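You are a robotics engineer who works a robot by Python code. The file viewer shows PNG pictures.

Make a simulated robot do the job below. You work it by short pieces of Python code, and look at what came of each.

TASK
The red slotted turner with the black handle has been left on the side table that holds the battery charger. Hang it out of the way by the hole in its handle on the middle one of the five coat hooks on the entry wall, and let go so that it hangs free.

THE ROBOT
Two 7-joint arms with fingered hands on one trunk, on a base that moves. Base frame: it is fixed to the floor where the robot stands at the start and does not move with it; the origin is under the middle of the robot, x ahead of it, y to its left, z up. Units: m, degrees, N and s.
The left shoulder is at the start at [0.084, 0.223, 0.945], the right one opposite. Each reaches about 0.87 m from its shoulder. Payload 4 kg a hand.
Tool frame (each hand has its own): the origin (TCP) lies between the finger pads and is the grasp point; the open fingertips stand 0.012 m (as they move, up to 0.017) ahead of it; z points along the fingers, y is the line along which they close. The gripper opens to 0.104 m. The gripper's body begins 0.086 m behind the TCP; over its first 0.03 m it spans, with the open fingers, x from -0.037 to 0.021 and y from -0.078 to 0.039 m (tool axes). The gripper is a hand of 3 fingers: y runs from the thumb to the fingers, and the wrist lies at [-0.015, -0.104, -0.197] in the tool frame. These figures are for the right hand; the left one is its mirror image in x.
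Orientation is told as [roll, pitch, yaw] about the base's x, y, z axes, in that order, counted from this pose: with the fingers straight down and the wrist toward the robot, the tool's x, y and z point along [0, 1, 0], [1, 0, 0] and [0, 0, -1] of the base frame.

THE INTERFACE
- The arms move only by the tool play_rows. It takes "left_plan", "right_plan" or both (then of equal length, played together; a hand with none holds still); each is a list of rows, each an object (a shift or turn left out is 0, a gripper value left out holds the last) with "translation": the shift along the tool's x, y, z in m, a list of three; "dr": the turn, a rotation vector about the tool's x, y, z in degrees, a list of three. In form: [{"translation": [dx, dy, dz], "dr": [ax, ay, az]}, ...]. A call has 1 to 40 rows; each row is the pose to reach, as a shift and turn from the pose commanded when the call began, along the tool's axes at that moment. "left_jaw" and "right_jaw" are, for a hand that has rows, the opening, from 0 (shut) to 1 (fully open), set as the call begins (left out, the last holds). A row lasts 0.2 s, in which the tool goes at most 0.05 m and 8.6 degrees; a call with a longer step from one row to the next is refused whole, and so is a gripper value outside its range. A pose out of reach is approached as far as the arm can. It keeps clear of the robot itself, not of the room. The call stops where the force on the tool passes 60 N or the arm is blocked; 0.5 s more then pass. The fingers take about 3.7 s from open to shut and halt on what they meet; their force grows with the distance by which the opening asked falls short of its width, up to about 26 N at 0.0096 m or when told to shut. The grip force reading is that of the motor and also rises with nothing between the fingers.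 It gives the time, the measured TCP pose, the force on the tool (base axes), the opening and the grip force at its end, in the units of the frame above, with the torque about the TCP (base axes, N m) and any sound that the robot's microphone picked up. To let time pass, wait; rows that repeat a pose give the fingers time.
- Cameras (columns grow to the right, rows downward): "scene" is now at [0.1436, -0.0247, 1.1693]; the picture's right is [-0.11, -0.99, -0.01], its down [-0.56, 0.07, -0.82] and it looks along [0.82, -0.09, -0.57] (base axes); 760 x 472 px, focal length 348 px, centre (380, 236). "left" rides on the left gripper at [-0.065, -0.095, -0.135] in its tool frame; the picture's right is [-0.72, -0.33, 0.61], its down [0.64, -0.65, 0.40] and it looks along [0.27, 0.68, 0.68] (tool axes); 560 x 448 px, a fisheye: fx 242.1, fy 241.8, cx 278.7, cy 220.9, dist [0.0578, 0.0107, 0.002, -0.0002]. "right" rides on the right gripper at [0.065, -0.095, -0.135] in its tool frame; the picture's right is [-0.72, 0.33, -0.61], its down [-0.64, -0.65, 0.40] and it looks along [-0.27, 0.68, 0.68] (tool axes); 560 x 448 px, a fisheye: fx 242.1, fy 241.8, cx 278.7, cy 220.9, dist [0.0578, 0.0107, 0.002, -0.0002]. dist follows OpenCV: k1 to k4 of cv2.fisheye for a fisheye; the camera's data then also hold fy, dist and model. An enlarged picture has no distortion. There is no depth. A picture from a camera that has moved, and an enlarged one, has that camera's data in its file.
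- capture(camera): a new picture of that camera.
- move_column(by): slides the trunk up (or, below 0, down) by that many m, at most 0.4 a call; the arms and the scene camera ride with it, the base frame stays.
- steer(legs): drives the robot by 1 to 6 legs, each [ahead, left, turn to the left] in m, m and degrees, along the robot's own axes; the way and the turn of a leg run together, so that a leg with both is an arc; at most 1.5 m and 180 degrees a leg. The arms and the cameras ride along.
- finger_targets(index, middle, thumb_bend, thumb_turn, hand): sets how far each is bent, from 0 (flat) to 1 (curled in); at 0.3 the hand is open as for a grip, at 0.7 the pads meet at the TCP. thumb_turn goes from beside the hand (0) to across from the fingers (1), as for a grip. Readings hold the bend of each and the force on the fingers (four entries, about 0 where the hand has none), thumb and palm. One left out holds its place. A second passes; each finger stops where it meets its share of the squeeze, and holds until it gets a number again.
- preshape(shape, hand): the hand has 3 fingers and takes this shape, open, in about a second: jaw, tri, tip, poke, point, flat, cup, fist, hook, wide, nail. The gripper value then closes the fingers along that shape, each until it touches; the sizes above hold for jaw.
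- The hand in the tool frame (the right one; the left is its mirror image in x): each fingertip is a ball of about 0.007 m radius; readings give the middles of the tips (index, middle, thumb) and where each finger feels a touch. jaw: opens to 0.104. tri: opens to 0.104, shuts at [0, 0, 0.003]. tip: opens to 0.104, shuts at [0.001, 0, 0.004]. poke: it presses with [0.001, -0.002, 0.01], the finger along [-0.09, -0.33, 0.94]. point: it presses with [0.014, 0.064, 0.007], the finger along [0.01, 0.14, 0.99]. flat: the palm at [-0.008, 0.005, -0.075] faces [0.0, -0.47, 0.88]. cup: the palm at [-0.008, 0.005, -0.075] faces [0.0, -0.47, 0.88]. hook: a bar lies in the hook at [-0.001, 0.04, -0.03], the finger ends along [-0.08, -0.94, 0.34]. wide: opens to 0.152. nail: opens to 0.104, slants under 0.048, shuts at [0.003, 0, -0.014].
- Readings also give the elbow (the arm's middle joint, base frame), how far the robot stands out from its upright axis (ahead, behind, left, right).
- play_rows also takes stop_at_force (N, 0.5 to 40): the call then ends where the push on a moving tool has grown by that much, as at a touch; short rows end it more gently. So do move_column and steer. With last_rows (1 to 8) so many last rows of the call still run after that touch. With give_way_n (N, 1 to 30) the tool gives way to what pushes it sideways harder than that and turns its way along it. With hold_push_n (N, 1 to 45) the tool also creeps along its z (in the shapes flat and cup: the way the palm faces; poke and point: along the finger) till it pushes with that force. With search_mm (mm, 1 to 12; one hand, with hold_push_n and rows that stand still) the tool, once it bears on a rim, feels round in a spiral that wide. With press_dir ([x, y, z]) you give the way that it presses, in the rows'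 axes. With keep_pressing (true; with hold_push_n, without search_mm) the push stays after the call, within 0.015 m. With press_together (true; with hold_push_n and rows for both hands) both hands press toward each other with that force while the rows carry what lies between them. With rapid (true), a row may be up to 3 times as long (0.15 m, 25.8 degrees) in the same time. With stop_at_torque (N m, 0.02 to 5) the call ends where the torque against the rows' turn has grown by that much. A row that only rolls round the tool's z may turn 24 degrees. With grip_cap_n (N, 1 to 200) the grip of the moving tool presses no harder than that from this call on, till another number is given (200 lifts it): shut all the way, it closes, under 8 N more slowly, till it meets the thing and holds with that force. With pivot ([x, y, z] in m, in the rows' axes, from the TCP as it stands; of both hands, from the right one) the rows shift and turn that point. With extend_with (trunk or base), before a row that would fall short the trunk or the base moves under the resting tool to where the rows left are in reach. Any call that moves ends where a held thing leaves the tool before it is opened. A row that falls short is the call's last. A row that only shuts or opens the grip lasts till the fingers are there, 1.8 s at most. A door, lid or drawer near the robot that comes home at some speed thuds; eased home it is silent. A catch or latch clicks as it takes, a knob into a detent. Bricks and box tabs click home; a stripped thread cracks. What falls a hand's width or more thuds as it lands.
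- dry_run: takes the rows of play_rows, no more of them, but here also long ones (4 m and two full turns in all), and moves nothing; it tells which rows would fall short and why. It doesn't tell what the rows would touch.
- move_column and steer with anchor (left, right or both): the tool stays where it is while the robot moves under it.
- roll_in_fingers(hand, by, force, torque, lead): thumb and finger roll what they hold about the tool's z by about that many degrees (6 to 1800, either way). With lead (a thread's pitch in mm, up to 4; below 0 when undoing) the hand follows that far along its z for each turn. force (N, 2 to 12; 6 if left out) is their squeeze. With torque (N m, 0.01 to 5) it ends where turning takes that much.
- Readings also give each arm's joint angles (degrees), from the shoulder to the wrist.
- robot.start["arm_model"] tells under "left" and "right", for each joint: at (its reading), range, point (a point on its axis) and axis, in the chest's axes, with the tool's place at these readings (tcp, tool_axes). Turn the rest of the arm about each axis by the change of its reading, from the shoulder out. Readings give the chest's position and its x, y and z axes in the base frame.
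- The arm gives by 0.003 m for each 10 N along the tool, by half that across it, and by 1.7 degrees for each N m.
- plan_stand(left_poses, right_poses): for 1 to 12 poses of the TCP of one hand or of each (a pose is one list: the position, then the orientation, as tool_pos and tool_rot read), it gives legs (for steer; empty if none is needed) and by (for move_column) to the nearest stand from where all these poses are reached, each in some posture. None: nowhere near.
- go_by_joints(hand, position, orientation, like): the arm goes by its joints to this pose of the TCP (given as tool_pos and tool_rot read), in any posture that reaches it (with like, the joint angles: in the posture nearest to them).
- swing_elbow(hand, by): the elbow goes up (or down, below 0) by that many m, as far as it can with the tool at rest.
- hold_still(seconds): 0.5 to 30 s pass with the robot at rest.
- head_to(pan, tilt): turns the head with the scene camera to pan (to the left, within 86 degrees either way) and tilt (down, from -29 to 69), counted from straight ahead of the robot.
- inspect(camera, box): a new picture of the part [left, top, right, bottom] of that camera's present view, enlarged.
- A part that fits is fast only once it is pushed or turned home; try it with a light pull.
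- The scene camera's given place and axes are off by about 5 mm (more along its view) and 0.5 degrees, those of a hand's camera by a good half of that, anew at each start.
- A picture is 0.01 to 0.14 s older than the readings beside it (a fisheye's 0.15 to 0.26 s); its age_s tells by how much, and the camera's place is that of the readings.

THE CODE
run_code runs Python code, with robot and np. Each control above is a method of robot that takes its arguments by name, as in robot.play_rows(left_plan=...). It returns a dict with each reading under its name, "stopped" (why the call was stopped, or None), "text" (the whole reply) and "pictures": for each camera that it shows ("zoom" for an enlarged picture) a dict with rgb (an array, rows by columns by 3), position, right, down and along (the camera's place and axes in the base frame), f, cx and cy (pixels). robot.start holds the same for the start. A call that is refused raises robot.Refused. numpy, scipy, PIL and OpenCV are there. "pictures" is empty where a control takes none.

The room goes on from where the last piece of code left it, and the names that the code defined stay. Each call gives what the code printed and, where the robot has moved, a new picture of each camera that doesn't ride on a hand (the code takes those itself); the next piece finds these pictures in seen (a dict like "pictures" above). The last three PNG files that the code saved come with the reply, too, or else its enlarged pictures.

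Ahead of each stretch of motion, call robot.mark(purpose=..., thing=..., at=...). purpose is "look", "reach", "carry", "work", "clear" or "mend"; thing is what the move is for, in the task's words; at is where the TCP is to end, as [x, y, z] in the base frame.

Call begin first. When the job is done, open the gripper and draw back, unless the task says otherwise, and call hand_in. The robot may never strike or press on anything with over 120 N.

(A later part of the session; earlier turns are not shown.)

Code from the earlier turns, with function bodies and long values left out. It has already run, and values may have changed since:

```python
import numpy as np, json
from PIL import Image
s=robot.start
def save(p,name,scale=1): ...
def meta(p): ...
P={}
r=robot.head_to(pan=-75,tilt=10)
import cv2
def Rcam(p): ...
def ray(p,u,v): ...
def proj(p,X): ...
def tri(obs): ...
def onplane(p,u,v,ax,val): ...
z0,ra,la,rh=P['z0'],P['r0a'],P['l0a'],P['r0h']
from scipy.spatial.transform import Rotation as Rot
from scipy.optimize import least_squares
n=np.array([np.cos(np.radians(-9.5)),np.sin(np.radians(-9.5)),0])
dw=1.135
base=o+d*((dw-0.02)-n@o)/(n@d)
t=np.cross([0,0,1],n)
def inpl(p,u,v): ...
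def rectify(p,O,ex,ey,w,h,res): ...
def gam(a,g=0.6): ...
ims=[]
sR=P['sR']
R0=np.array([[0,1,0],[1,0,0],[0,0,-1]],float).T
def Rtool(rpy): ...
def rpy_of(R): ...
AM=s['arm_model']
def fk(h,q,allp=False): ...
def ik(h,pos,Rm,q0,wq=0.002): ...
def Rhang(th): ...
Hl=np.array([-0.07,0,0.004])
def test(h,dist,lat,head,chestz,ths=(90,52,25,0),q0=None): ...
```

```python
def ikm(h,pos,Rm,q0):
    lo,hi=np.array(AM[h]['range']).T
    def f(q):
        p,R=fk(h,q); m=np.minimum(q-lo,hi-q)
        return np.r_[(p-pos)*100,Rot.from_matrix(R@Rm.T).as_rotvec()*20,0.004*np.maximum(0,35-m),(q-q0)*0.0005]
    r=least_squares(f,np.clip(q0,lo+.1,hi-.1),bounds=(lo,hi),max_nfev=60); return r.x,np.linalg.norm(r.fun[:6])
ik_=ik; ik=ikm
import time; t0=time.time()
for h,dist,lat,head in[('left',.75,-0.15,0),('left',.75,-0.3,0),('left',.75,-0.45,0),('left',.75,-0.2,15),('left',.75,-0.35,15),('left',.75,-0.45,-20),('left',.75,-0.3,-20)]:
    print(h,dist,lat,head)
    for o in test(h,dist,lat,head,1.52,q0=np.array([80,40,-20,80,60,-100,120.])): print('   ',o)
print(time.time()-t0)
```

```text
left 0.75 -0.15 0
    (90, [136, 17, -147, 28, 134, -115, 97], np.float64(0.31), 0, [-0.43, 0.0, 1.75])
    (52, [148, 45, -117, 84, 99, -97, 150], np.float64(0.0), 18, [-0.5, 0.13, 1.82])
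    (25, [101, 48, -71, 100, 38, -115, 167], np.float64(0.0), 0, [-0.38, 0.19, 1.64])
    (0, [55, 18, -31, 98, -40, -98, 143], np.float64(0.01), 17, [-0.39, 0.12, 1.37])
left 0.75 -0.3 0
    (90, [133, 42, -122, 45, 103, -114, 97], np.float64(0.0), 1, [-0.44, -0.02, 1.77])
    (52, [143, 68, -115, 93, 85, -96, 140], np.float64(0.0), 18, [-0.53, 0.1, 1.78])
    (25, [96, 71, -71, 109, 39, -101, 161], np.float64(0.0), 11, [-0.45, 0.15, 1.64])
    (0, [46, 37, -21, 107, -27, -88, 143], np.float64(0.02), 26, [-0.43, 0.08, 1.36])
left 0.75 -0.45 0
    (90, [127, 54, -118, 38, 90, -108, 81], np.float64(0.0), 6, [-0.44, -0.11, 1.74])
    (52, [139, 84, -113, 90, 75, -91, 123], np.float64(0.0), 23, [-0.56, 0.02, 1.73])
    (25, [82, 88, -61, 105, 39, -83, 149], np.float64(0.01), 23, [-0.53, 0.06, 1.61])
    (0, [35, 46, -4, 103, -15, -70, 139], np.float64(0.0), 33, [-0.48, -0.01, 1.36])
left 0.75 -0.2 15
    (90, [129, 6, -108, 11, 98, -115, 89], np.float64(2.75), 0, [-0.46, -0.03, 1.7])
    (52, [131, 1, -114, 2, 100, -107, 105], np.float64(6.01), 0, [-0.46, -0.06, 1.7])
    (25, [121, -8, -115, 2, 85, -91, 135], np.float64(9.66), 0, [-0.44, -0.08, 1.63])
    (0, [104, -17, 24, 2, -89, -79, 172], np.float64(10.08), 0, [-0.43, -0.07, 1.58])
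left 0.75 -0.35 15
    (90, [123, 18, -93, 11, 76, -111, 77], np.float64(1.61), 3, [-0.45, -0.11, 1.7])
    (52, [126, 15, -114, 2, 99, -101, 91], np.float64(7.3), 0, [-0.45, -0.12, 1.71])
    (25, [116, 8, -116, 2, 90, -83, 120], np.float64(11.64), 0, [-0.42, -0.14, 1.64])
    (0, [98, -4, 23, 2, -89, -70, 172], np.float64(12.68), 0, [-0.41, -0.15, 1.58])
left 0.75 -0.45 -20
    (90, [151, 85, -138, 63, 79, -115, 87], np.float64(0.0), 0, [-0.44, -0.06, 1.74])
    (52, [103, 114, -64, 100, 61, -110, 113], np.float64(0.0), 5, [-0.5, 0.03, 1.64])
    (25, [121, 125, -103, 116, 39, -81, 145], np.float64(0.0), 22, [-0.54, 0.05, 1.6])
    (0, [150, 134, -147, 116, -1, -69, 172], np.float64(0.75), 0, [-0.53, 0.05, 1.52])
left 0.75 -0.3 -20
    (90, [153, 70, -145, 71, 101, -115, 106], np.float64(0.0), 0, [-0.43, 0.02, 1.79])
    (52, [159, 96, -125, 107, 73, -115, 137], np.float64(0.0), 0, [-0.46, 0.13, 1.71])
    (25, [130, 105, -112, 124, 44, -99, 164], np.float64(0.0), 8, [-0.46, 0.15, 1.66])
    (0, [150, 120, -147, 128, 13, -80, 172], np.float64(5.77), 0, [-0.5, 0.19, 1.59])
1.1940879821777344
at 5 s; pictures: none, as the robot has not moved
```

```python
def holepath(th):
    c=np.array([-0.022-0.022,0,1.648]); r=0.016; a=np.radians(th)
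    return c+r*np.array([-np.sin(a),0,-np.cos(a)])
def test2(h,dist,lat,head,chestz,q0,ths=(0,15,30,45,60,75,85,95)):
    Rb=Rot.from_euler('z',head,degrees=True).as_matrix(); C=np.array([-dist,lat,chestz])
    q=np.array(q0,float); out=[]; lo,hi=np.array(AM[h]['range']).T
    for th in ths:
        R=Rhang(th); p=holepath(th)+[0,0,0.025*(th>=85)]-R@Hl
        q,e=ikm(h,Rb.T@(p-C),Rb.T@R,q); el=fk(h,q,True)[2][3]
        out.append((th,np.round(q).astype(int).tolist(),round(float(e),2),int(min((q-lo).min(),(hi-q).min())),np.round(Rb@el+C,2).tolist()))
    return out
for h,q0,lats,heads in(('left',[35,46,-4,103,-15,-70,139],(-0.3,-0.4,-0.5,-0.6),(-15,0,12)),('right',[44,28,-7,105,48,-48,-89],(0.15,0,-0.15,-0.3),(0,20,40))):
  for head in heads:
    for lat in lats:
        o=test2(h,0.72,lat,head,1.52,q0)
        print(h,head,lat,'err',max(x[2] for x in o),'margins',[x[3] for x in o],o[-2][1],o[-2][4])
```

```text
left -15 -0.3 err 0.0 margins [17, 14, 16, 15, 13, 14, 20, 16] [124, -2, 90, 81, -134, -88, 38] [-0.36, -0.29, 1.69]
left -15 -0.4 err 0.0 margins [20, 17, 18, 23, 24, 27, 31, 22] [121, 10, 88, 79, -130, -83, 30] [-0.33, -0.33, 1.71]
left -15 -0.5 err 0.01 margins [29, 27, 31, 21, 12, 14, 8, 0] [-22, 138, 26, 58, 93, -104, 84] [-0.46, -0.11, 1.74]
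left -15 -0.6 err 1.49 margins [42, 40, 34, 30, 20, 21, 9, 0] [-35, 138, 30, 35, 92, -96, 66] [-0.43, -0.21, 1.72]
left 0 -0.3 err 0.0 margins [29, 24, 14, 10, 5, 3, 14, 10] [133, -8, 108, 65, -137, -91, 51] [-0.41, -0.24, 1.71]
left 0 -0.4 err 0.0 margins [30, 27, 19, 17, 13, 14, 24, 15] [127, 1, 101, 64, -133, -87, 42] [-0.38, -0.28, 1.71]
left 0 -0.5 err 0.0 margins [34, 33, 31, 28, 26, 18, 11, 4] [133, 67, -120, 55, 88, -104, 87] [-0.46, -0.09, 1.75]
left 0 -0.6 err 1.51 margins [37, 46, 34, 32, 27, 24, 17, 8] [124, 66, -116, 34, 83, -98, 70] [-0.44, -0.19, 1.73]
left 12 -0.3 err 0.65 margins [34, 23, 11, 5, 4, 0, 13, 0] [133, -9, 114, 46, -135, -98, 59] [-0.43, -0.18, 1.71]
left 12 -0.4 err 0.69 margins [34, 31, 18, 12, 10, 9, 22, 4] [129, -1, 111, 45, -133, -92, 52] [-0.42, -0.23, 1.71]
left 12 -0.5 err 1.77 margins [34, 36, 28, 29, 32, 24, 14, 8] [126, 44, -117, 33, 95, -100, 79] [-0.46, -0.14, 1.74]
left 12 -0.6 err 3.76 margins [37, 49, 35, 31, 31, 29, 8, 8] [117, 42, -104, 11, 82, -94, 62] [-0.43, -0.24, 1.7]
right 0 0.15 err 0.0 margins [30, 29, 33, 34, 33, 32, 18, 4] [111, 58, -71, 55, 135, -96, -56] [-0.39, -0.2, 1.7]
right 0 0 err 0.01 margins [32, 31, 34, 34, 34, 33, 26, 11] [115, 42, -69, 52, 131, -88, -45] [-0.36, -0.27, 1.71]
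right 0 -0.15 err 2.38 margins [33, 34, 34, 34, 34, 33, 10, 8] [124, 11, -70, 13, 130, -92, -51] [-0.38, -0.23, 1.71]
right 0 -0.3 err 6.89 margins [28, 33, 34, 32, 26, 8, 8, 8] [128, -1, -71, 11, 130, -74, -44] [-0.41, -0.32, 1.69]
right 20 0.15 err 0.01 margins [18, 19, 25, 34, 31, 20, 12, 4] [-46, 134, 69, 61, 149, -93, -59] [-0.4, -0.2, 1.72]
right 20 0 err 0.0 margins [17, 16, 21, 29, 34, 33, 29, 19] [112, 74, -73, 75, 131, -86, -36] [-0.32, -0.3, 1.7]
right 20 -0.15 err 0.0 margins [28, 28, 31, 34, 34, 34, 33, 24] [114, 52, -71, 62, 125, -82, -29] [-0.29, -0.34, 1.71]
right 20 -0.3 err 2.38 margins [34, 34, 34, 33, 34, 33, 9, 8] [120, 14, -47, 11, 97, -89, -40] [-0.35, -0.29, 1.71]
right 40 0.15 err 0.0 margins [13, 14, 19, 28, 25, 15, 7, 1] [-33, 105, 77, 74, 127, -108, -43] [-0.33, -0.2, 1.64]
right 40 0 err 0.0 margins [7, 8, 14, 24, 36, 34, 26, 19] [-32, 119, 65, 79, 135, -89, -35] [-0.32, -0.29, 1.69]
right 40 -0.15 err 0.0 margins [14, 14, 18, 26, 34, 33, 32, 26] [114, 83, -76, 81, 124, -83, -21] [-0.26, -0.35, 1.7]
right 40 -0.3 err 0.01 margins [33, 31, 21, 29, 34, 34, 33, 28] [112, 58, -72, 60, 115, -82, -19] [-0.25, -0.36, 1.71]
at 5 s; pictures: none, as the robot has not moved
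```

```python
from scipy.spatial.transform import Slerp
LAST={'r':r}
def show(r,h='right'):
    LAST['r']=r
    print('t',r['clock'],'stopped:',r['stopped'])
    for k in('tool_pos','tool_rot','force','moment','gripper_width','grip_force','finger forces','fingertips','joint angles','elbow'): print('  ',k,r.get(h+'_'+k))
    print('  ',{k:v for k,v in r.items() if not k.startswith(('left_','right_')) and k not in('text','pictures','clock','stopped','chest axes')})
    ex={k:v for k,v in r.items() if k.startswith(h) and k not in s}
    if ex: print('  ',ex)
def pose(h,r=None):
    r=r or LAST['r']; return np.array(r[h+'_tool_pos'],float),Rtool(r[h+'_tool_rot'])
def rows_from(p0,Ra,poses):
    return [{'translation':(Ra.T@(p-p0)).tolist(),'dr':np.degrees(Rot.from_matrix(Ra.T@R).as_rotvec()).tolist()} for p,R in poses]
def path(p0,Ra,p1,Rb,ctrl=None,step=0.035,astep=6.5,N=None):
    p0=np.array(p0,float);p1=np.array(p1,float); c=(p0+p1)/2 if ctrl is None else np.array(ctrl,float)
    sl=Slerp([0,1],Rot.from_matrix([Ra,Rb]))
    for n_ in ([N] if N else range(2,41)):
        u=np.arange(0,n_+1)/n_; u=0.5*u+0.5*(3*u**2-2*u**3)
        ps=[(1-a)**2*p0+2*a*(1-a)*c+a*a*p1 for a in u]; Rs=sl(np.clip(u,0,1))
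        if np.linalg.norm(np.diff(ps,axis=0),axis=1).max()<=step and np.degrees((Rs[:-1].inv()*Rs[1:]).magnitude().max())<=astep: break
    return list(zip(ps[1:],Rs.as_matrix()[1:]))
robot.mark(purpose='reach',thing='red slotted turner',at=[0.783,-0.005,0.69])
robot.head_to(pan=0,tilt=40)
r=robot.steer(legs=[[0.13,0,0]]); show(r)
p0,Ra=pose('right')
rows=rows_from(p0,Ra,path(p0,Ra,[0.783,-0.005,0.69],Rtool([0,0,-1.5]),ctrl=[0.77,-0.03,0.79]))
print(robot.dry_run(right_plan=rows)['text'])
```

```text
t 7.8 stopped: None
   tool_pos [0.6866, -0.1627, 0.8097]
   tool_rot [0.1, -0.2, -0.2]
   force [-0.2, -0.6, -0.2]
   moment [0.03, -0.04, -0.03]
   gripper_width 0.104
   grip_force 0.0
   finger forces [0.0, 0.0, 0.0, 0.1, 0.1, 0.0]
   fingertips [[0.0053, 0.0585, 0.003], [-0.0109, 0.0593, 0.0031], [-0.0003, -0.059, 0.0023]]
   joint angles [44.3, 29.4, -14.0, 119.7, 29.2, -116.1, 38.2]
   elbow [0.4573, -0.3419, 0.7715]
   {'trunk travel left (down, up)': [-0.355, 0.585], 'robot x, y, heading': [0.1317, -0.0026, 0.0], 'stands out': [0.63, 0.343, 0.541, 0.424], 'chest position': [0.1332, -0.0116, 0.9416], 'head pan, tilt': [-0.1, 40.0]}
every row is in reach
right fingertips at the last pose, as now bent (base frame): [[0.841, 0.0, 0.685], [0.842, -0.017, 0.684], [0.724, -0.003, 0.686]]
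at 8 s; pictures: scene
```

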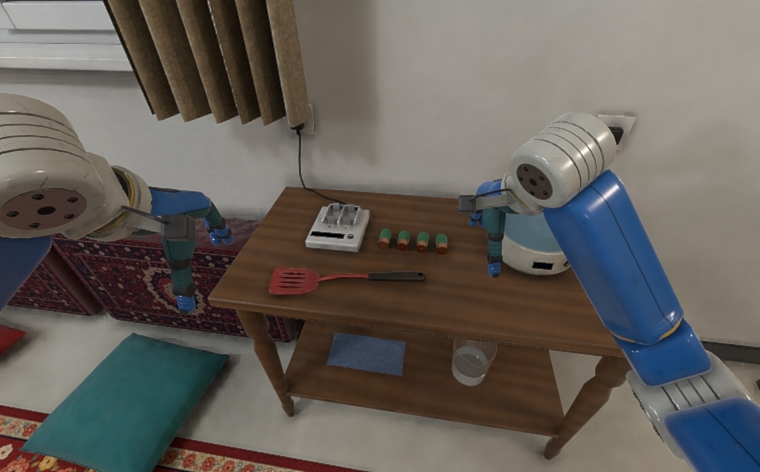

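```python
P['s1']=seen['scene']; R1=r
def zoom(cam,X,half,name=None,full=None):
    f=full or robot.capture(camera=cam)['pictures'][cam]
    u,v=proj(f,X); H,W=np.asarray(f['rgb']).shape[:2]
    hv=half*(472/760 if cam=='scene' else 1)
    b=[int(round(u-half)),int(round(v-hv)),int(round(u+half)),int(round(v+hv))]
    b=[max(0,b[0]),max(0,b[1]),min(W,b[2]),min(H,b[3])]
    p=robot.inspect(camera=cam,box=b)['pictures']['zoom']; p['cam']=cam
    if name: P[name]=p
    return p
a=zoom('right',[0.783,-0.03,0.635],55,'r1h')
b=zoom('left',[0.783,-0.03,0.635],45,'l1h')
c=zoom('scene',[0.783,-0.03,0.635],50,'s1h')
P['r1a']=zoom('right',[0.82,0.04,0.635],105); P['l1a']=zoom('left',[0.8,0.07,0.635],100); P['s1a']=zoom('scene',[0.83,0.05,0.635],110)
for k in('r1h','l1h','s1h','r1a','l1a','s1a'): print(k,meta(P[k]),P[k]['rgb'].shape)
def montage(ps,name,g=1):
    ims=[np.asarray(p['rgb'] if isinstance(p,dict) else p).astype(np.uint8) for p in ps]; H=max(i.shape[0] for i in ims)
    Image.fromarray(gam(np.hstack([np.pad(i,((0,H-i.shape[0]),(0,0),(0,0))) for i in ims]),g)).save(name)
montage([a,b],'a.png',.75); montage([P['r1a'],P['l1a']],'b.png',.75); montage([P['s1a'],c],'c.png',.75)
```

```text
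r1h {'position': [0.5905, -0.0982, 0.9437], 'right': [0.3238, -0.7203, 0.6134], 'down': [-0.6514, -0.6399, -0.4075], 'along': [0.6861, -0.2676, -0.6764], 'f': 917.9, 'cx': 822.7, 'cy': 420.6, 'age_s': 0.225, 'cam': 'right'} (560, 560, 3)
l1h {'position': [0.4853, 0.1517, 0.9994], 'right': [-0.3239, -0.7147, -0.6199], 'down': [-0.6503, 0.644, -0.4029], 'along': [0.6872, 0.2726, -0.6734], 'f': 956.0, 'cx': -383.2, 'cy': 708.4, 'age_s': 0.239, 'cam': 'left'} (560, 560, 3)
s1h {'position': [0.2709, -0.0146, 1.1609], 'right': [-0.0033, -0.9999, -0.0122], 'down': [-0.643, 0.0115, -0.7658], 'along': [0.7659, 0.0053, -0.643], 'f': 2648.7, 'cx': 304.0, 'cy': -30.0, 'age_s': 0.018, 'cam': 'scene'} (472, 760, 3)
r1a {'position': [0.5905, -0.0982, 0.9437], 'right': [0.3238, -0.7203, 0.6134], 'down': [-0.6514, -0.6399, -0.4075], 'along': [0.6861, -0.2676, -0.6764], 'f': 240.4, 'cx': 515.3, 'cy': 515.3, 'age_s': 0.225, 'cam': 'right'} (560, 560, 3)
l1a {'position': [0.4853, 0.1517, 0.9994], 'right': [-0.3239, -0.7147, -0.6199], 'down': [-0.6503, 0.644, -0.4029], 'along': [0.6872, 0.2726, -0.6734], 'f': 483.3, 'cx': 12.8, 'cy': 448.0, 'age_s': 0.239, 'cam': 'left'} (560, 560, 3)
s1a {'position': [0.2709, -0.0146, 1.1609], 'right': [-0.0033, -0.9999, -0.0122], 'down': [-0.643, 0.0115, -0.7658], 'along': [0.7659, 0.0053, -0.643], 'f': 1204.0, 'cx': 473.3, 'cy': 166.9, 'age_s': 0.018, 'cam': 'scene'} (472, 760, 3)
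at 8 s; pictures: a.png, b.png, c.png
```

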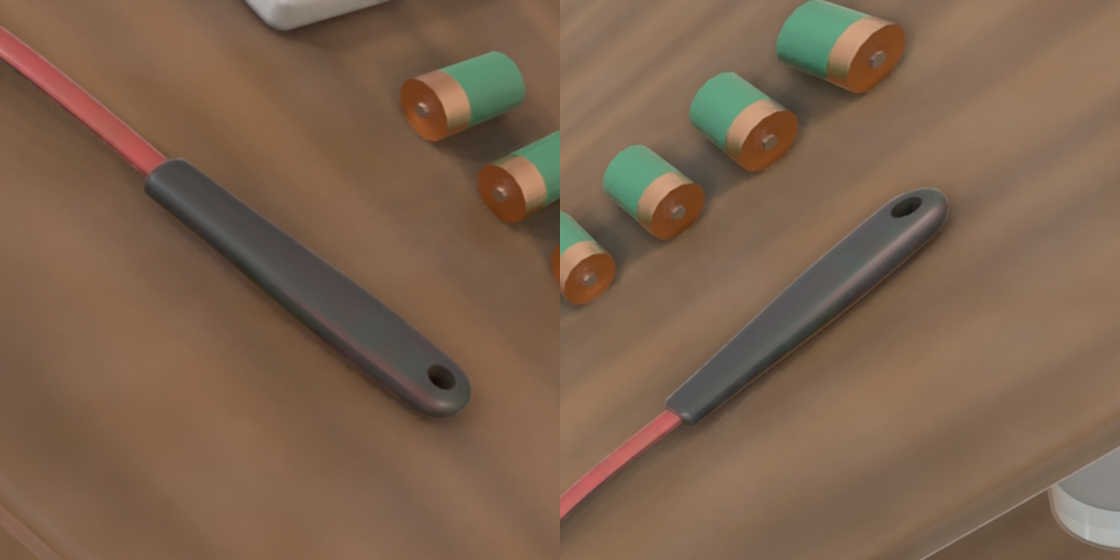

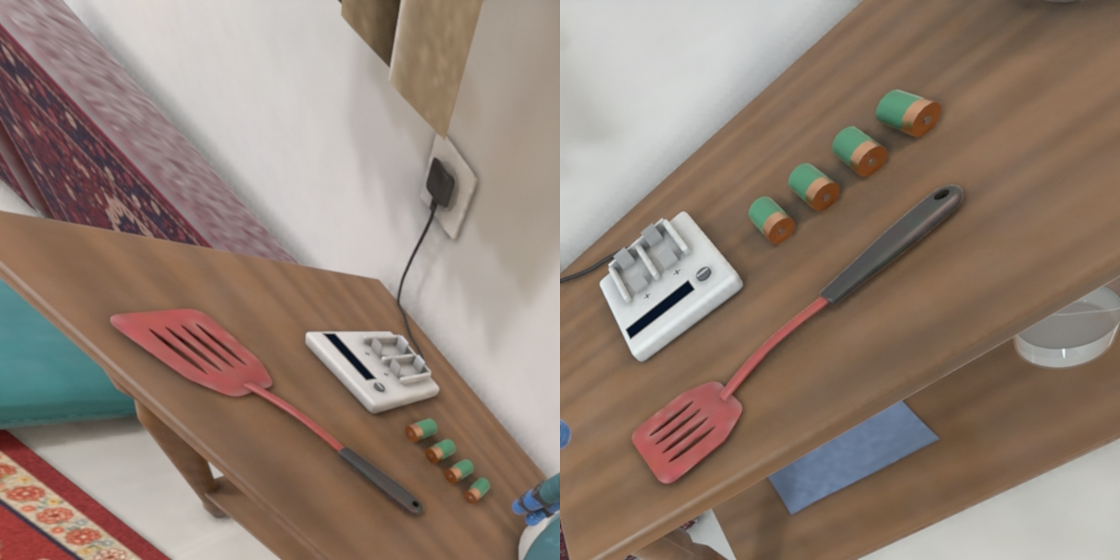

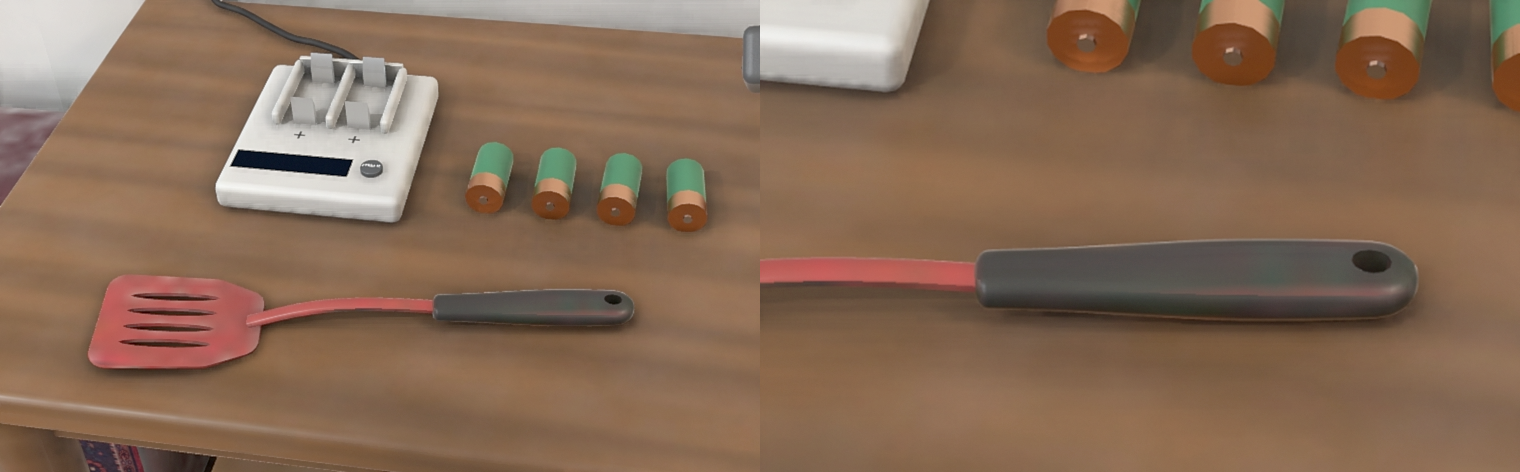

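```python
OBS=[]  # (point, picture key, cam, stand, u, v)
def add(key,cam,stand,d,du=0):
    for k,(u,v) in d.items(): OBS.append((k,key,cam,stand,u-du,v))
add('z0','scene',0,dict(hole=(641.5,203),s1L=(110,238),s1R=(209,236),s4L=(98,286),s4R=(200,283),b1=(497.5,118),b2=(569,119),b3=(641,120),b4=(716,121),pw=(373,90),p1=(291,64),p2=(352,65)))
add('r0h','right',0,dict(hole=(437,414),b1=(385,108),b2=(481,216)))
add('r0a','right',0,dict(s1L=(185,170),s1R=(256,238),s4L=(132,177),s4R=(209,249),pw=(448,283),p1=(423,228),p2=(454.5,264),tb=(421,98)))
add('l0a','left',0,dict(hole=(450,104.5),s1L=(63,461),s1R=(124,411),s4L=(86,494),s4R=(150,441),b1=(253,170),b2=(312,119),b3=(374,67),pw=(145,233),p1=(69.5,272),p2=(111.5,235)))
add('r1h','right',1,dict(hole=(441.5,377),b1=(422.5,108),b2=(501,194)))
add('l1h','left',1,dict(hole=(906,206.5),b1=(590,280),b2=(678,212),b3=(769,142),b4=(878,60)),560)
add('r1a','right',1,dict(s1L=(195,322),s1R=(244,365),s4L=(149,327),s4R=(202,374),pw=(380,387),b1=(412,434),b2=(432.5,455),b3=(452,476),b4=(472.5,495),tb=(381,279)))
add('l1a','left',1,dict(s1L=(649,436),s1R=(692,399),s4L=(671,463),s4R=(715,427),pw=(703,272.5),p1=(647,295.5),p2=(677,272.5)),560)
add('s1a','scene',1,dict(s1L=(131,296),s1R=(219,298),s4L=(120,341.5),s4R=(209,344),pw=(371.5,166.5),p1=(299.5,134.5),p2=(354,139.5),b4=(687.5,219)))
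add('s1h','scene',1,dict(hole=(1371.5,261),b1=(1086.5,43),b2=(1233,57),b3=(1377,70)),760)
add('left0','left',0,dict(plug=(320/1.5,137/1.5),tb=(364/1.5,209/1.5),legL=(545/1.5,408/1.5),legR=(779/1.5,257/1.5)))
add('s0','scene',0,dict(plug=(265,151),legL=(268.5,432),legR=(514,443),noz=(483,143.5),tb=(256,209)))
add('right0','right',0,dict(legL=(117/1.5,298/1.5),noz=(632/1.5,236/1.5)))
add('s1','scene',1,dict(legL=(291,415),legR=(551,454),tb=(286,186.5)))
CAMS=['scene','left','right']
def corr(p,c6,extra=None):
    q={k:v for k,v in p.items()}; Rc=Rcam(p); U,_,Vt=np.linalg.svd(Rc); Rc=U@Vt
    pos=np.array(p['position'])+Rc.T@c6[3:]; Rn=Rot.from_rotvec(c6[:3]).as_matrix().T@Rc
    if extra is not None:
        Rn=Rn@Rot.from_rotvec(extra[:3]).as_matrix().T; pos=pos+extra[3:]
    q['position']=pos; q['right'],q['down'],q['along']=Rn; return q
names=sorted({o[0] for o in OBS}); X0=np.array([tri([(P[o[1]],o[4],o[5]) for o in OBS if o[0]==k])[0] for k in names])
sig={'scene':np.r_[[np.radians(.5)]*3,.005,.005,.008],'left':np.r_[[np.radians(.3)]*3,.003,.003,.004],'right':np.r_[[np.radians(.3)]*3,.003,.003,.004]}
def res(x):
    C=dict(zip(CAMS,x[:18].reshape(3,6))); e=np.r_[0,0,x[18:21],0]; X=dict(zip(names,x[21:].reshape(-1,3))); out=[]; cache={}
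    for k,key,cam,st,u,v in OBS:
        if key not in cache: cache[key]=corr(P[key],C[cam],e if st==1 else None)
        out+=list((proj(cache[key],X[k])-[u,v])/1.0)
    for c in CAMS: out+=list(C[c]/sig[c])
    out+=list(x[18:21]/[0.002,0.002,0.002]); return np.array(out)
sol=least_squares(res,np.r_[np.zeros(21),X0.ravel()],loss='soft_l1',x_scale=0.01)
CAL=dict(zip(CAMS,sol.x[:18].reshape(3,6))); XP=dict(zip(names,sol.x[21:].reshape(-1,3)))
sd=np.sqrt(np.diag(np.linalg.inv(sol.jac.T@sol.jac)))
for i,c in enumerate(CAMS): print(c,np.degrees(CAL[c][:3]),CAL[c][3:],'sd',np.degrees(sd[6*i:6*i+3]),sd[6*i+3:6*i+6])
print(sol.x[18:21],np.sqrt(np.mean(sol.fun[:-21]**2)))
for i,k in enumerate(names): print(k,XP[k],sd[21+3*i:24+3*i])
def C_(key,cam=None): p=P[key] if isinstance(key,str) else key; return corr(p,CAL[cam or p['cam']])
print('neck/handle',tri([(C_('r1h'),157,167),(C_('l1h'),675-560,415),(C_('s1h'),977-760,275)]))
```

```text
scene [ 2.6733 -0.293  -0.2588] [-0.0094  0.0035 -0.0155] sd [0.3    0.4584 0.2189] [0.0046 0.0037 0.0039]
left [ 1.8469 -1.0175 -0.6245] [0.0001 0.0013 0.0031] sd [0.3985 0.4308 0.2461] [0.0027 0.003  0.0045]
right [1.9492 1.6996 0.5153] [ 0.0072  0.0035 -0.0053] sd [0.3679 0.4643 0.2446] [0.0038 0.0031 0.0059]
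[-0.0001  0.0035 -0.0008] 1.0363093327422175
b1 [ 0.8967 -0.0046  0.6545] [0.0107 0.0057 0.0074]
b2 [ 0.8898 -0.0495  0.6546] [0.0107 0.0056 0.0075]
b3 [ 0.8835 -0.0933  0.654 ] [0.0108 0.0056 0.0077]
b4 [ 0.8745 -0.1399  0.6553] [0.0109 0.0056 0.0078]
hole [ 0.8    -0.0842  0.6534] [0.0094 0.0051 0.0075]
legL [ 0.8198  0.304  -0.0007] [0.0145 0.0116 0.0249]
legR [ 0.7032 -0.5131 -0.0229] [0.0166 0.016  0.0349]
noz [ 0.9878 -0.3719  0.9007] [0.0201 0.0104 0.007 ]
p1 [0.958  0.1265 0.6662] [0.0118 0.0065 0.0073]
p2 [0.952  0.087  0.6659] [0.0117 0.0063 0.0074]
plug [1.1735 0.2213 0.849 ] [0.0282 0.0089 0.0085]
pw [0.9179 0.0719 0.6675] [0.011  0.006  0.0073]
s1L [0.8119 0.2166 0.6482] [0.0095 0.0065 0.0073]
s1R [0.8144 0.1632 0.6429] [0.0095 0.0061 0.0075]
s4L [0.7737 0.2157 0.6456] [0.009  0.0063 0.0073]
s4R [0.7755 0.1632 0.6407] [0.0089 0.0059 0.0074]
tb [1.181  0.2841 0.6576] [0.0174 0.0098 0.0082]
neck/handle (array([0.7933, 0.0274, 0.6514]), [0.0002, 0.0004, 0.0005])
at 8 s; pictures: none, as the robot has not moved
```

```python
OB=[o for o in OBS if o[0] not in('legL','legR','tb','plug','noz')]
names=sorted({o[0] for o in OB}); X0=np.array([tri([(P[o[1]],o[4],o[5]) for o in OB if o[0]==k])[0] for k in names])
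def res(x,pr=False):
    C=dict(zip(CAMS,x[:18].reshape(3,6))); e=x[18:24]; X=dict(zip(names,x[24:].reshape(-1,3))); out=[]; cache={}
    for k,key,cam,st,u,v in OB:
        if key not in cache: cache[key]=corr(P[key],C[cam],e if st==1 else None)
        d=(proj(cache[key],X[k])-[u,v]); out+=list(d/(2.0 if k[0]=='s' else 1.0))
        if pr and np.linalg.norm(d)>1.5: print(k,key,d)
    for c in CAMS: out+=list(C[c]/sig[c])
    out+=list(x[18:24]/[0.001,0.001,0.002,0.003,0.003,0.001]); return np.array(out)
sol=least_squares(res,np.r_[np.zeros(24),X0.ravel()],x_scale=0.01); res(sol.x,True)
CAL=dict(zip(CAMS,sol.x[:18].reshape(3,6))); XP=dict(zip(names,sol.x[24:].reshape(-1,3)))
sd=np.sqrt(np.diag(np.linalg.inv(sol.jac.T@sol.jac)))
for i,c in enumerate(CAMS): print(c,np.degrees(CAL[c][:3]),CAL[c][3:],'sd',np.degrees(sd[6*i:6*i+3]),sd[6*i+3:6*i+6])
print(sol.x[18:24],np.sqrt(np.mean(sol.fun[:-24]**2)))
for i,k in enumerate(names): print(k,XP[k],sd[24+3*i:27+3*i])
print('neck/handle',tri([(C_('r1h'),157,167),(C_('l1h'),675-560,415),(C_('s1h'),977-760,275)]))
for k in('hole','b1','b2','pw','s1L'):
    for st in(0,1): print(k,st,tri([(P[o[1]],o[4],o[5]) for o in OB if o[0]==k and o[3]==st and o[2]!='scene']))
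```

```text
s1L z0 [1.9668 0.5086]
s4L z0 [2.8812 0.4956]
s1L r0a [-1.4824 -1.174 ]
s1R r0a [-1.5491 -0.2891]
s4L r0a [-1.7683 -0.7243]
s4R r0a [-2.5634 -1.1334]
s1L l0a [0.3431 2.1152]
s4R l0a [ 1.7459 -0.6241]
b1 r1h [-0.1639  2.8784]
s1R r1a [ 2.7311 -0.9087]
s4R r1a [ 4.2124 -1.9108]
b1 r1a [-1.5562  0.1832]
b2 r1a [-1.4772  1.2145]
b3 r1a [-1.5913  0.8378]
b4 r1a [-2.3848  3.1943]
s1R l1a [1.2319 1.5864]
s4L l1a [-2.642  -1.0598]
s1L s1a [ 0.2552 -1.853 ]
s4R s1a [-1.9261  0.8346]
scene [ 0.7724 -0.381  -0.5056] [-0.0092 -0.0056 -0.0137] sd [0.2256 0.231  0.1694] [0.0031 0.003  0.0032]
left [ 0.2769  0.0884 -0.2481] [0.0008 0.0013 0.0028] sd [0.2101 0.2294 0.1729] [0.0024 0.0022 0.0028]
right [ 0.7208  0.3866 -0.0704] [ 0.0036  0.0054 -0.0026] sd [0.2166 0.2272 0.1856] [0.0023 0.0022 0.0032]
[ 0.0001 -0.0004  0.0019  0.003  -0.001  -0.0048] 0.7657644303581216
b1 [ 0.8849 -0.0023  0.6363] [0.0063 0.0028 0.0048]
b2 [ 0.8783 -0.0473  0.6364] [0.0063 0.0028 0.0049]
b3 [ 0.8724 -0.0911  0.636 ] [0.0063 0.0029 0.005 ]
b4 [ 0.8638 -0.1376  0.6376] [0.0064 0.003  0.005 ]
hole [ 0.7885 -0.0824  0.6384] [0.0054 0.0027 0.0047]
p1 [0.9464 0.1289 0.6455] [0.0073 0.0032 0.005 ]
p2 [0.9405 0.0894 0.6455] [0.0072 0.0031 0.005 ]
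pw [0.9065 0.0742 0.6481] [0.0066 0.003  0.0048]
s1L [0.7993 0.2181 0.6325] [0.0058 0.0036 0.005 ]
s1R [0.8008 0.1646 0.6281] [0.0058 0.0032 0.005 ]
s4L [0.761  0.2172 0.631 ] [0.0054 0.0035 0.005 ]
s4R [0.7608 0.1641 0.628 ] [0.0053 0.0031 0.005 ]
neck/handle (array([0.7817, 0.0283, 0.641 ]), [0.0003, 0.0005, 0.0008])
hole 0 (array([ 0.7815, -0.0788,  0.6413]), [0.0017, 0.0017])
hole 1 (array([ 0.7795, -0.0781,  0.6476]), [0.0001, 0.0001])
b1 0 (array([ 0.8798, -0.0005,  0.6355]), [0.0022, 0.0022])
b1 1 (array([ 0.8776, -0.0004,  0.6432]), [0.0012, 0.0003, 0.0011])
b2 0 (array([ 0.8726, -0.0448,  0.6363]), [0.0022, 0.0022])
b2 1 (array([ 0.8694, -0.0444,  0.6449]), [0.0013, 0.0, 0.0014])
pw 0 (array([0.9041, 0.0752, 0.6458]), [0.002, 0.002])
pw 1 (array([0.8992, 0.0752, 0.654 ]), [0.0014, 0.0014])
s1L 0 (array([0.8004, 0.2189, 0.6303]), [0.0021, 0.0021])
s1L 1 (array([0.7962, 0.2203, 0.6362]), [0.0003, 0.0003])
at 8 s; pictures: none, as the robot has not moved
```

```python
p0,Ra=pose('right')
robot.mark(purpose='reach',thing='red slotted turner',at=[0.781,-0.008,0.685])
CMD={'right':(np.array([0.781,-0.008,0.685]),Rtool([0,0,0]))}
pl=path(p0,Ra,*CMD['right'],ctrl=[0.77,-0.03,0.79],step=0.028)
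r=robot.play_rows(right_plan=rows_from(p0,Ra,pl),right_jaw=0.42); show(r); R2=r
print(r['pictures'].keys())
for c in CAMS:
    P[c+'2']=robot.capture(camera=c)['pictures'][c]; P[c+'2']['cam']=c
X=[0.781,-0.02,0.655]
montage([P['right2'],zoom('right',X,75,'r2')],'a.png',.75)
montage([zoom('left',X,50,'l2'),zoom('scene',X,60,'s2')],'b.png',.75)
```

```text
t 10.6 stopped: None
   tool_pos [0.7817, -0.0084, 0.6842]
   tool_rot [0.1, 0.0, -0.1]
   force [0.3, 0.6, 0.3]
   moment [-0.04, -0.02, 0.0]
   gripper_width 0.0412
   grip_force 0.1
   finger forces [0.1, 0.0, 0.1, 0.0, 0.0, 0.0]
   fingertips [[0.0056, 0.0287, 0.0038], [-0.0106, 0.029, 0.0038], [0.0005, -0.0286, 0.0029]]
   joint angles [53.9, 17.6, -39.8, 86.8, 20.3, -90.0, 51.2]
   elbow [0.4902, -0.2546, 0.7819]
   {"right joints allow a turn about the tool's z of": [90.0, -120.0], 'trunk travel left (down, up)': [-0.355, 0.585], 'robot x, y, heading': [0.1314, -0.0026, 0.0], 'stands out': [0.714, 0.343, 0.541, 0.34], 'chest position': [0.1348, -0.0106, 0.942], 'head pan, tilt': [-0.1, 40.0]}
   {"right joints allow a turn about the tool's z of": [90.0, -120.0]}
dict_keys([])
at 11 s; pictures: scene, a.png, b.png
```

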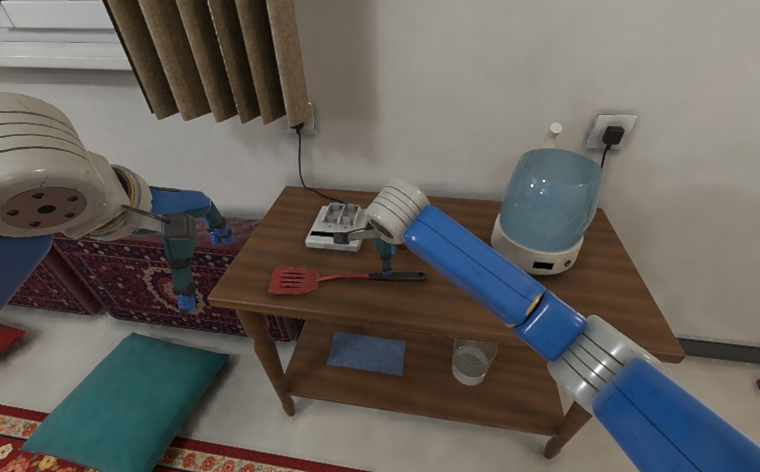

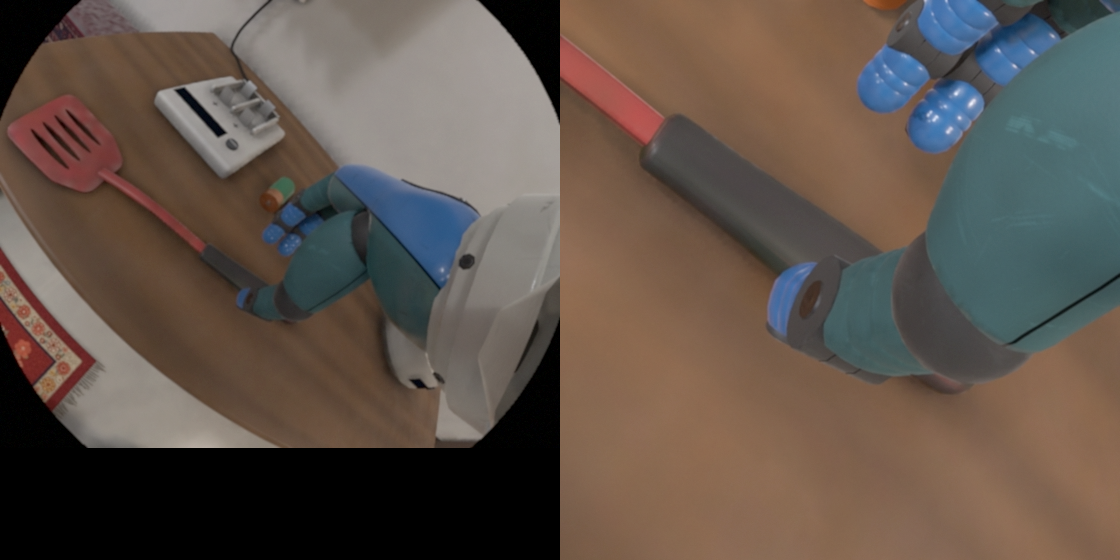

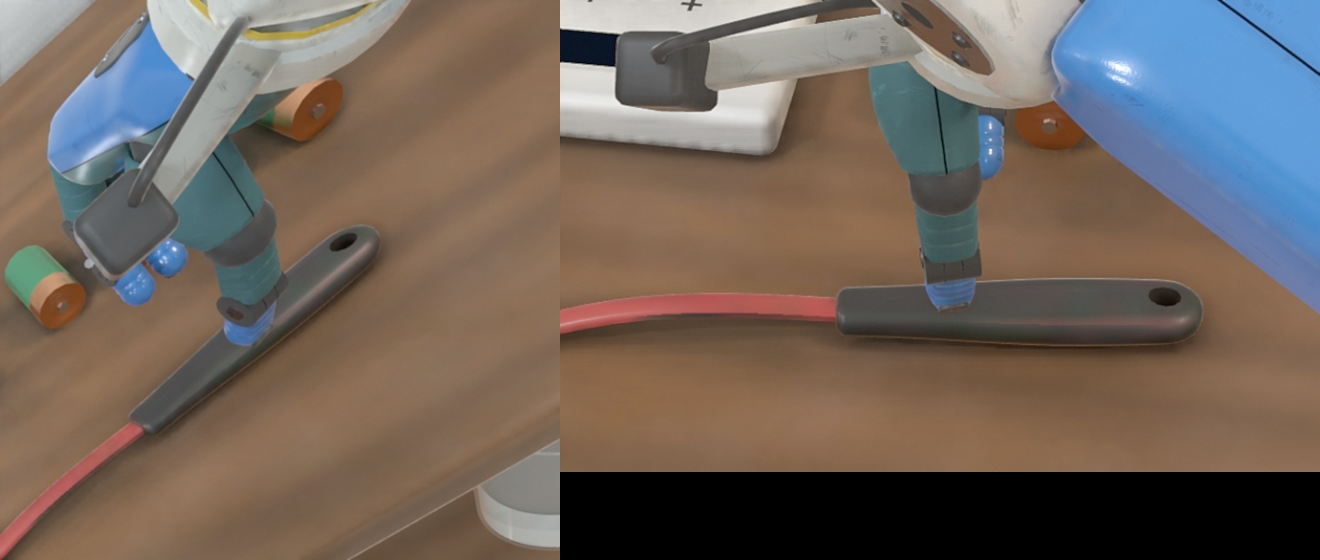

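```python
add('r2','right',2,dict(fi=(884-560,85),fm=(934-560,126)))
add('right2','right',2,dict(pw=(232,144.5),b1=(268,203.5),s1L=(65,110),s1R=(95.5,147),s4L=(31,128),s4R=(63.5,165)))
add('l2','left',2,dict(fi=(135.5,288),fm=(168.5,259),hole=(344,243),b1=(61,307),b4=(318.5,112)))
add('s2','scene',2,dict(hole=(1164.5-560,296.5),b2=(1049-560,127),fm=(985-560,162)))
def tips(r,h='right'):
    p,R=pose(h,r); return p+np.array(r[h+'_fingertips'])@R.T
T2=tips(R2); print(T2); print(proj(P['r2'],T2),proj(P['l2'],T2),proj(P['s2'],T2))
KN={'fi':T2[0],'fm':T2[1]}
def bundle(OB,KN,stand_of,pr=True):
    names=sorted({o[0] for o in OB}); X0=np.array([KN[k] if k in KN else tri([(P[o[1]],o[4],o[5]) for o in OB if o[0]==k])[0] for k in names])
    shots=sorted({(o[2],o[3]) for o in OB}); stands=sorted({stand_of[o[3]] for o in OB}-{None})
    n1=18; n2=n1+6*len(shots); n3=n2+6*len(stands)
    def cam_of(x,key,cam,st):
        e=x[n1:n2].reshape(-1,6)[shots.index((cam,st))].copy()
        if stand_of[st] is not None:
            g=x[n2:n3].reshape(-1,6)[stands.index(stand_of[st])]; e[:3]+=g[:3]; e[3:]+=g[3:]+np.cross(g[:3],np.array(P[key]['position']))
        return corr(P[key],x[:18].reshape(3,6)[CAMS.index(cam)],e)
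    def res(x,pr=False):
        X=dict(zip(names,x[n3:].reshape(-1,3))); out=[]; cache={}
        for k,key,cam,st,u,v in OB:
            if key not in cache: cache[key]=cam_of(x,key,cam,st)
            d=(proj(cache[key],X[k])-[u,v]); out+=list(d/(2.0 if k[0] in'sf' else 1.0))
            if pr and np.linalg.norm(d)>2.5: print(k,key,d)
        for i,c in enumerate(CAMS): out+=list(x[6*i:6*i+6]/sig[c])
        out+=list((x[n1:n2].reshape(-1,6)/[.0012,.0012,.0012,.0005,.0005,.0005]).ravel())
        out+=list((x[n2:n3].reshape(-1,6)/[.006,.006,.003,.003,.003,.004]).ravel())
        for k in KN: out+=list((X[k]-KN[k])/0.0008)
        return np.array(out)
    sol=least_squares(res,np.r_[np.zeros(n3),X0.ravel()],x_scale=0.01); res(sol.x,pr)
    sd=np.sqrt(np.diag(np.linalg.inv(sol.jac.T@sol.jac))); CAL=dict(zip(CAMS,sol.x[:18].reshape(3,6))); XP=dict(zip(names,sol.x[n3:].reshape(-1,3)))
    for i,c in enumerate(CAMS): print(c,np.degrees(CAL[c][:3]),CAL[c][3:])
    print(sol.x[n2:n3])
    for i,k in enumerate(names): print(k,XP[k],sd[n3+3*i:n3+3+3*i])
    return CAL,XP,(lambda key,cam,st:cam_of(sol.x,key,cam,st))
CAL,XP,camf=bundle([o for o in OBS if o[0] not in('legL','legR','tb','plug','noz')],KN,{0:'a',1:None,2:None})
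print('neck/handle',tri([(camf('r2','right',2),659-560,127),(camf('l2','left',2),137,424),(camf('s2','scene',2),837-560,305)]))
```

```text
[[ 0.8104 -0.0028  0.6804]
 [ 0.8107 -0.019   0.6804]
 [ 0.7531 -0.0078  0.6813]]
[[340.3002  86.4685]
 [387.1317 125.8085]
 [264.5846 303.0861]] [[136.0861 289.577 ]
 [166.3912 261.7653]
 [241.2355 325.3967]] [[326.5476 119.2362]
 [375.8591 118.2086]
 [341.9117 240.8743]]
s4R r1a [ 4.0324 -1.201 ]
b4 r1a [-2.5009  2.7198]
s4L l1a [-3.0686 -1.8631]
s1L right2 [-2.2354 -2.2675]
s1R right2 [ 1.7158 -2.4482]
s4L right2 [-3.1429 -0.081 ]
s4R right2 [-0.5523  2.9462]
fm s2 [-0.8936 -2.931 ]
scene [ 0.71   -0.3436 -0.2994] [-0.0112 -0.0041 -0.0144]
left [-0.1701  0.0074 -0.1517] [0.0005 0.0002 0.0027]
right [-0.165   0.3165 -0.0767] [ 0.0023 -0.0003 -0.0017]
[-0.0008 -0.0048  0.0005 -0.0017 -0.      0.0008]
b1 [ 0.8883 -0.0003  0.6321] [0.0021 0.0009 0.002 ]
b2 [ 0.8815 -0.0459  0.6321] [0.0021 0.001  0.002 ]
b3 [ 0.8756 -0.0903  0.6316] [0.0023 0.0012 0.0022]
b4 [ 0.8671 -0.1375  0.6324] [0.0023 0.0014 0.0022]
fi [ 0.8105 -0.0025  0.6804] [0.0007 0.0006 0.0007]
fm [ 0.8105 -0.0196  0.6802] [0.0007 0.0006 0.0007]
hole [ 0.7893 -0.0809  0.6356] [0.0016 0.001  0.0018]
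p1 [0.9536 0.1331 0.6399] [0.0035 0.0012 0.0027]
p2 [0.9469 0.0928 0.6403] [0.0033 0.0011 0.0026]
pw [0.9112 0.0772 0.6435] [0.0028 0.001  0.0024]
s1L [0.8032 0.2239 0.6275] [0.0026 0.0017 0.0029]
s1R [0.8024 0.1689 0.6247] [0.0026 0.0014 0.0028]
s4L [0.7641 0.2231 0.6264] [0.0023 0.0016 0.0028]
s4R [0.7629 0.169  0.6244] [0.0022 0.0013 0.0027]
neck/handle (array([0.7884, 0.03  , 0.6342]), [0.0011, 0.0011, 0.0007])
at 11 s; pictures: none, as the robot has not moved
```

```python
def move(h,poses,**kw):
    p0,Ra=CMD[h]
    r=robot.play_rows(**{h+'_plan':rows_from(p0,Ra,poses)},**kw)
    CMD[h]=(np.array(poses[-1][0],float),poses[-1][1]) if not r['stopped'] else pose(h,r)
    show(r,h); return r
robot.mark(purpose='reach',thing='red slotted turner',at=[0.788,-0.008,0.634])
r=move('right',path(*CMD['right'],[0.788,-0.008,0.6345],Rtool([0,0,0]),ctrl=[0.788,-0.008,0.665],step=0.008),stop_at_force=4); R3=r
for c in CAMS:
    P[c+'3']=robot.capture(camera=c)['pictures'][c]; P[c+'3']['cam']=c
X=[0.788,-0.015,0.632]
montage([zoom('right',[0.788,0.0,0.632],60,'r3'),zoom('left',X,47,'l3')],'a.png',.75)
montage([zoom('scene',X,55,'s3')],'b.png',.75)
```

```text
t 13.1 stopped: None
   tool_pos [0.7887, -0.0085, 0.6331]
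   tool_rot [0.1, 0.0, -0.1]
   force [-0.7, 0.7, 0.2]
   moment [-0.01, -0.01, 0.03]
   gripper_width 0.0412
   grip_force 0.1
   finger forces [0.0, 0.0, 0.0, 0.0, 0.0, 0.0]
   fingertips [[0.0056, 0.0287, 0.0038], [-0.0106, 0.029, 0.0038], [0.0005, -0.0286, 0.0029]]
   joint angles [51.2, 17.0, -42.9, 82.2, 18.4, -83.0, 52.2]
   elbow [0.4805, -0.2561, 0.7675]
   {"right joints allow a turn about the tool's z of": [80.0, -110.0], 'trunk travel left (down, up)': [-0.355, 0.585], 'robot x, y, heading': [0.1314, -0.0026, 0.0], 'stands out': [0.72, 0.343, 0.541, 0.341], 'chest position': [0.1348, -0.0107, 0.9419], 'head pan, tilt': [-0.1, 40.0]}
   {"right joints allow a turn about the tool's z of": [80.0, -110.0]}
at 13 s; pictures: scene, a.png, b.png
```

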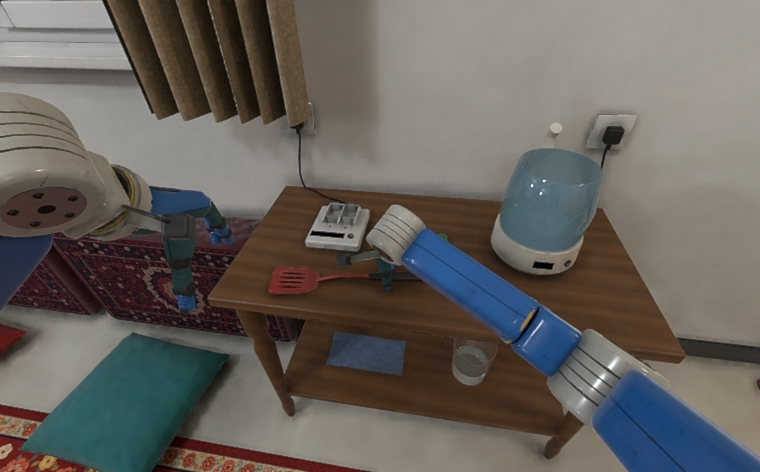

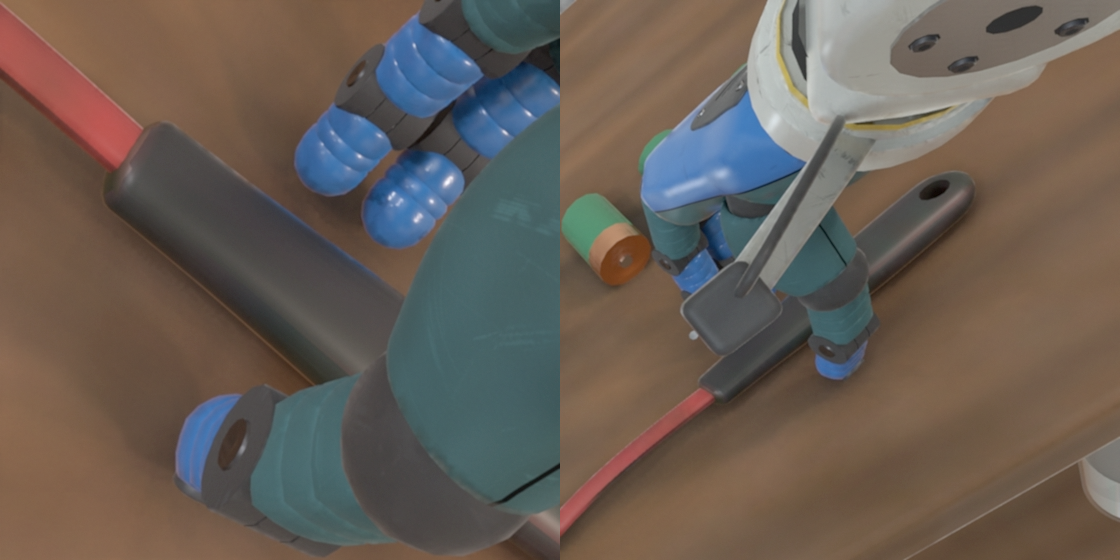

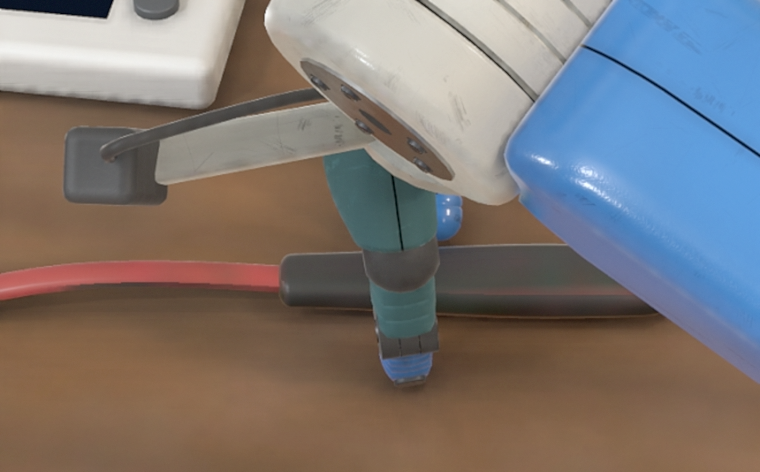

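```python
add('r2','right',2,dict(nF=(105,118),nN=(84,145)))
add('r3','right',3,dict(nF=(142,128),nN=(114,170),fi3=(329,162),fm3=(396,215)))
add('r1h','right',1,dict(nF=(167,160),nN=(150,177)))
add('l3','left',3,dict(hole=(935-560,189),b1=(625.5-560,259)))
add('s3','scene',3,dict(fm3=(443,221)))
T3=tips(R3); KN.update(fi3=T3[0],fm3=T3[1]); print(T3)
CAL,XP,camf=bundle([o for o in OBS if o[0] not in('legL','legR','tb','plug','noz')],KN,{0:'a',1:None,2:None,3:None})
print('neck centre',tri([(camf('r3','right',3),128,149),(camf('r2','right',2),94.5,131.5),(camf('l3','left',3),708-560,394),(camf('s3','scene',3),280,278.5)]))
print(proj(camf('r3','right',3),T3),proj(camf('l3','left',3),T3),proj(camf('s3','scene',3),T3))
montage([P['right3'],zoom('right',[0.785,0.19,0.625],50,'r3b')],'a.png',.75)
```

```text
[[ 0.8174 -0.0029  0.6293]
 [ 0.8177 -0.0191  0.6293]
 [ 0.7601 -0.0079  0.6302]]
s4R r0a [-2.5496 -0.5755]
s4R r1a [ 3.3186 -0.8064]
b4 r1a [-2.6225  2.6674]
s4L l1a [-3.0537 -1.9986]
s1L right2 [-1.1719 -2.4297]
s1R right2 [ 2.7317 -2.7412]
s4R right2 [0.5677 2.6463]
fi l2 [1.5882 2.1195]
scene [ 0.8554 -0.2517 -0.2458] [-0.0126 -0.0033 -0.0144]
left [-0.0939 -0.1257 -0.158 ] [ 0.001  -0.0003  0.0027]
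right [-0.2543  0.48    0.0579] [ 0.002  -0.0013 -0.0022]
[-0.0008 -0.0046  0.0006 -0.002   0.0001  0.0005]
b1 [ 0.8903 -0.0006  0.6319] [0.0018 0.0008 0.0018]
b2 [ 0.884  -0.0462  0.6314] [0.0019 0.0008 0.0019]
b3 [ 0.8779 -0.0907  0.631 ] [0.0021 0.001  0.002 ]
b4 [ 0.8694 -0.138   0.6318] [0.0021 0.0013 0.0021]
fi [ 0.8107 -0.0024  0.6806] [0.0006 0.0005 0.0007]
fi3 [ 0.8171 -0.0027  0.6289] [0.0006 0.0005 0.0007]
fm [ 0.8108 -0.0195  0.6805] [0.0006 0.0005 0.0007]
fm3 [ 0.8175 -0.0196  0.6292] [0.0006 0.0006 0.0007]
hole [ 0.7913 -0.0811  0.6349] [0.0014 0.0008 0.0017]
nF [0.792  0.0309 0.635 ] [0.0014 0.0007 0.0017]
nN [0.7846 0.0304 0.6318] [0.0013 0.0007 0.0017]
p1 [0.9569 0.1332 0.6392] [0.0033 0.0011 0.0026]
p2 [0.95   0.0928 0.6396] [0.0031 0.001  0.0025]
pw [0.9138 0.0772 0.643 ] [0.0026 0.0009 0.0022]
s1L [0.8052 0.2242 0.6272] [0.0024 0.0017 0.0028]
s1R [0.8041 0.1691 0.6245] [0.0024 0.0013 0.0027]
s4L [0.766  0.2234 0.6262] [0.0021 0.0016 0.0027]
s4R [0.7644 0.1691 0.6244] [0.0021 0.0013 0.0026]
neck centre (array([0.7878, 0.0309, 0.6337]), [0.0003, 0.0004, 0.0005, 0.0005])
[[332.556  160.7709]
 [394.6808 212.4193]
 [230.3609 446.9772]] [[169.5131 315.8103]
 [200.3675 288.5941]
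 [276.5748 359.6838]] [[390.0941 220.6788]
 [440.6139 219.8402]
 [407.8988 352.0197]]
at 13 s; pictures: a.png
```

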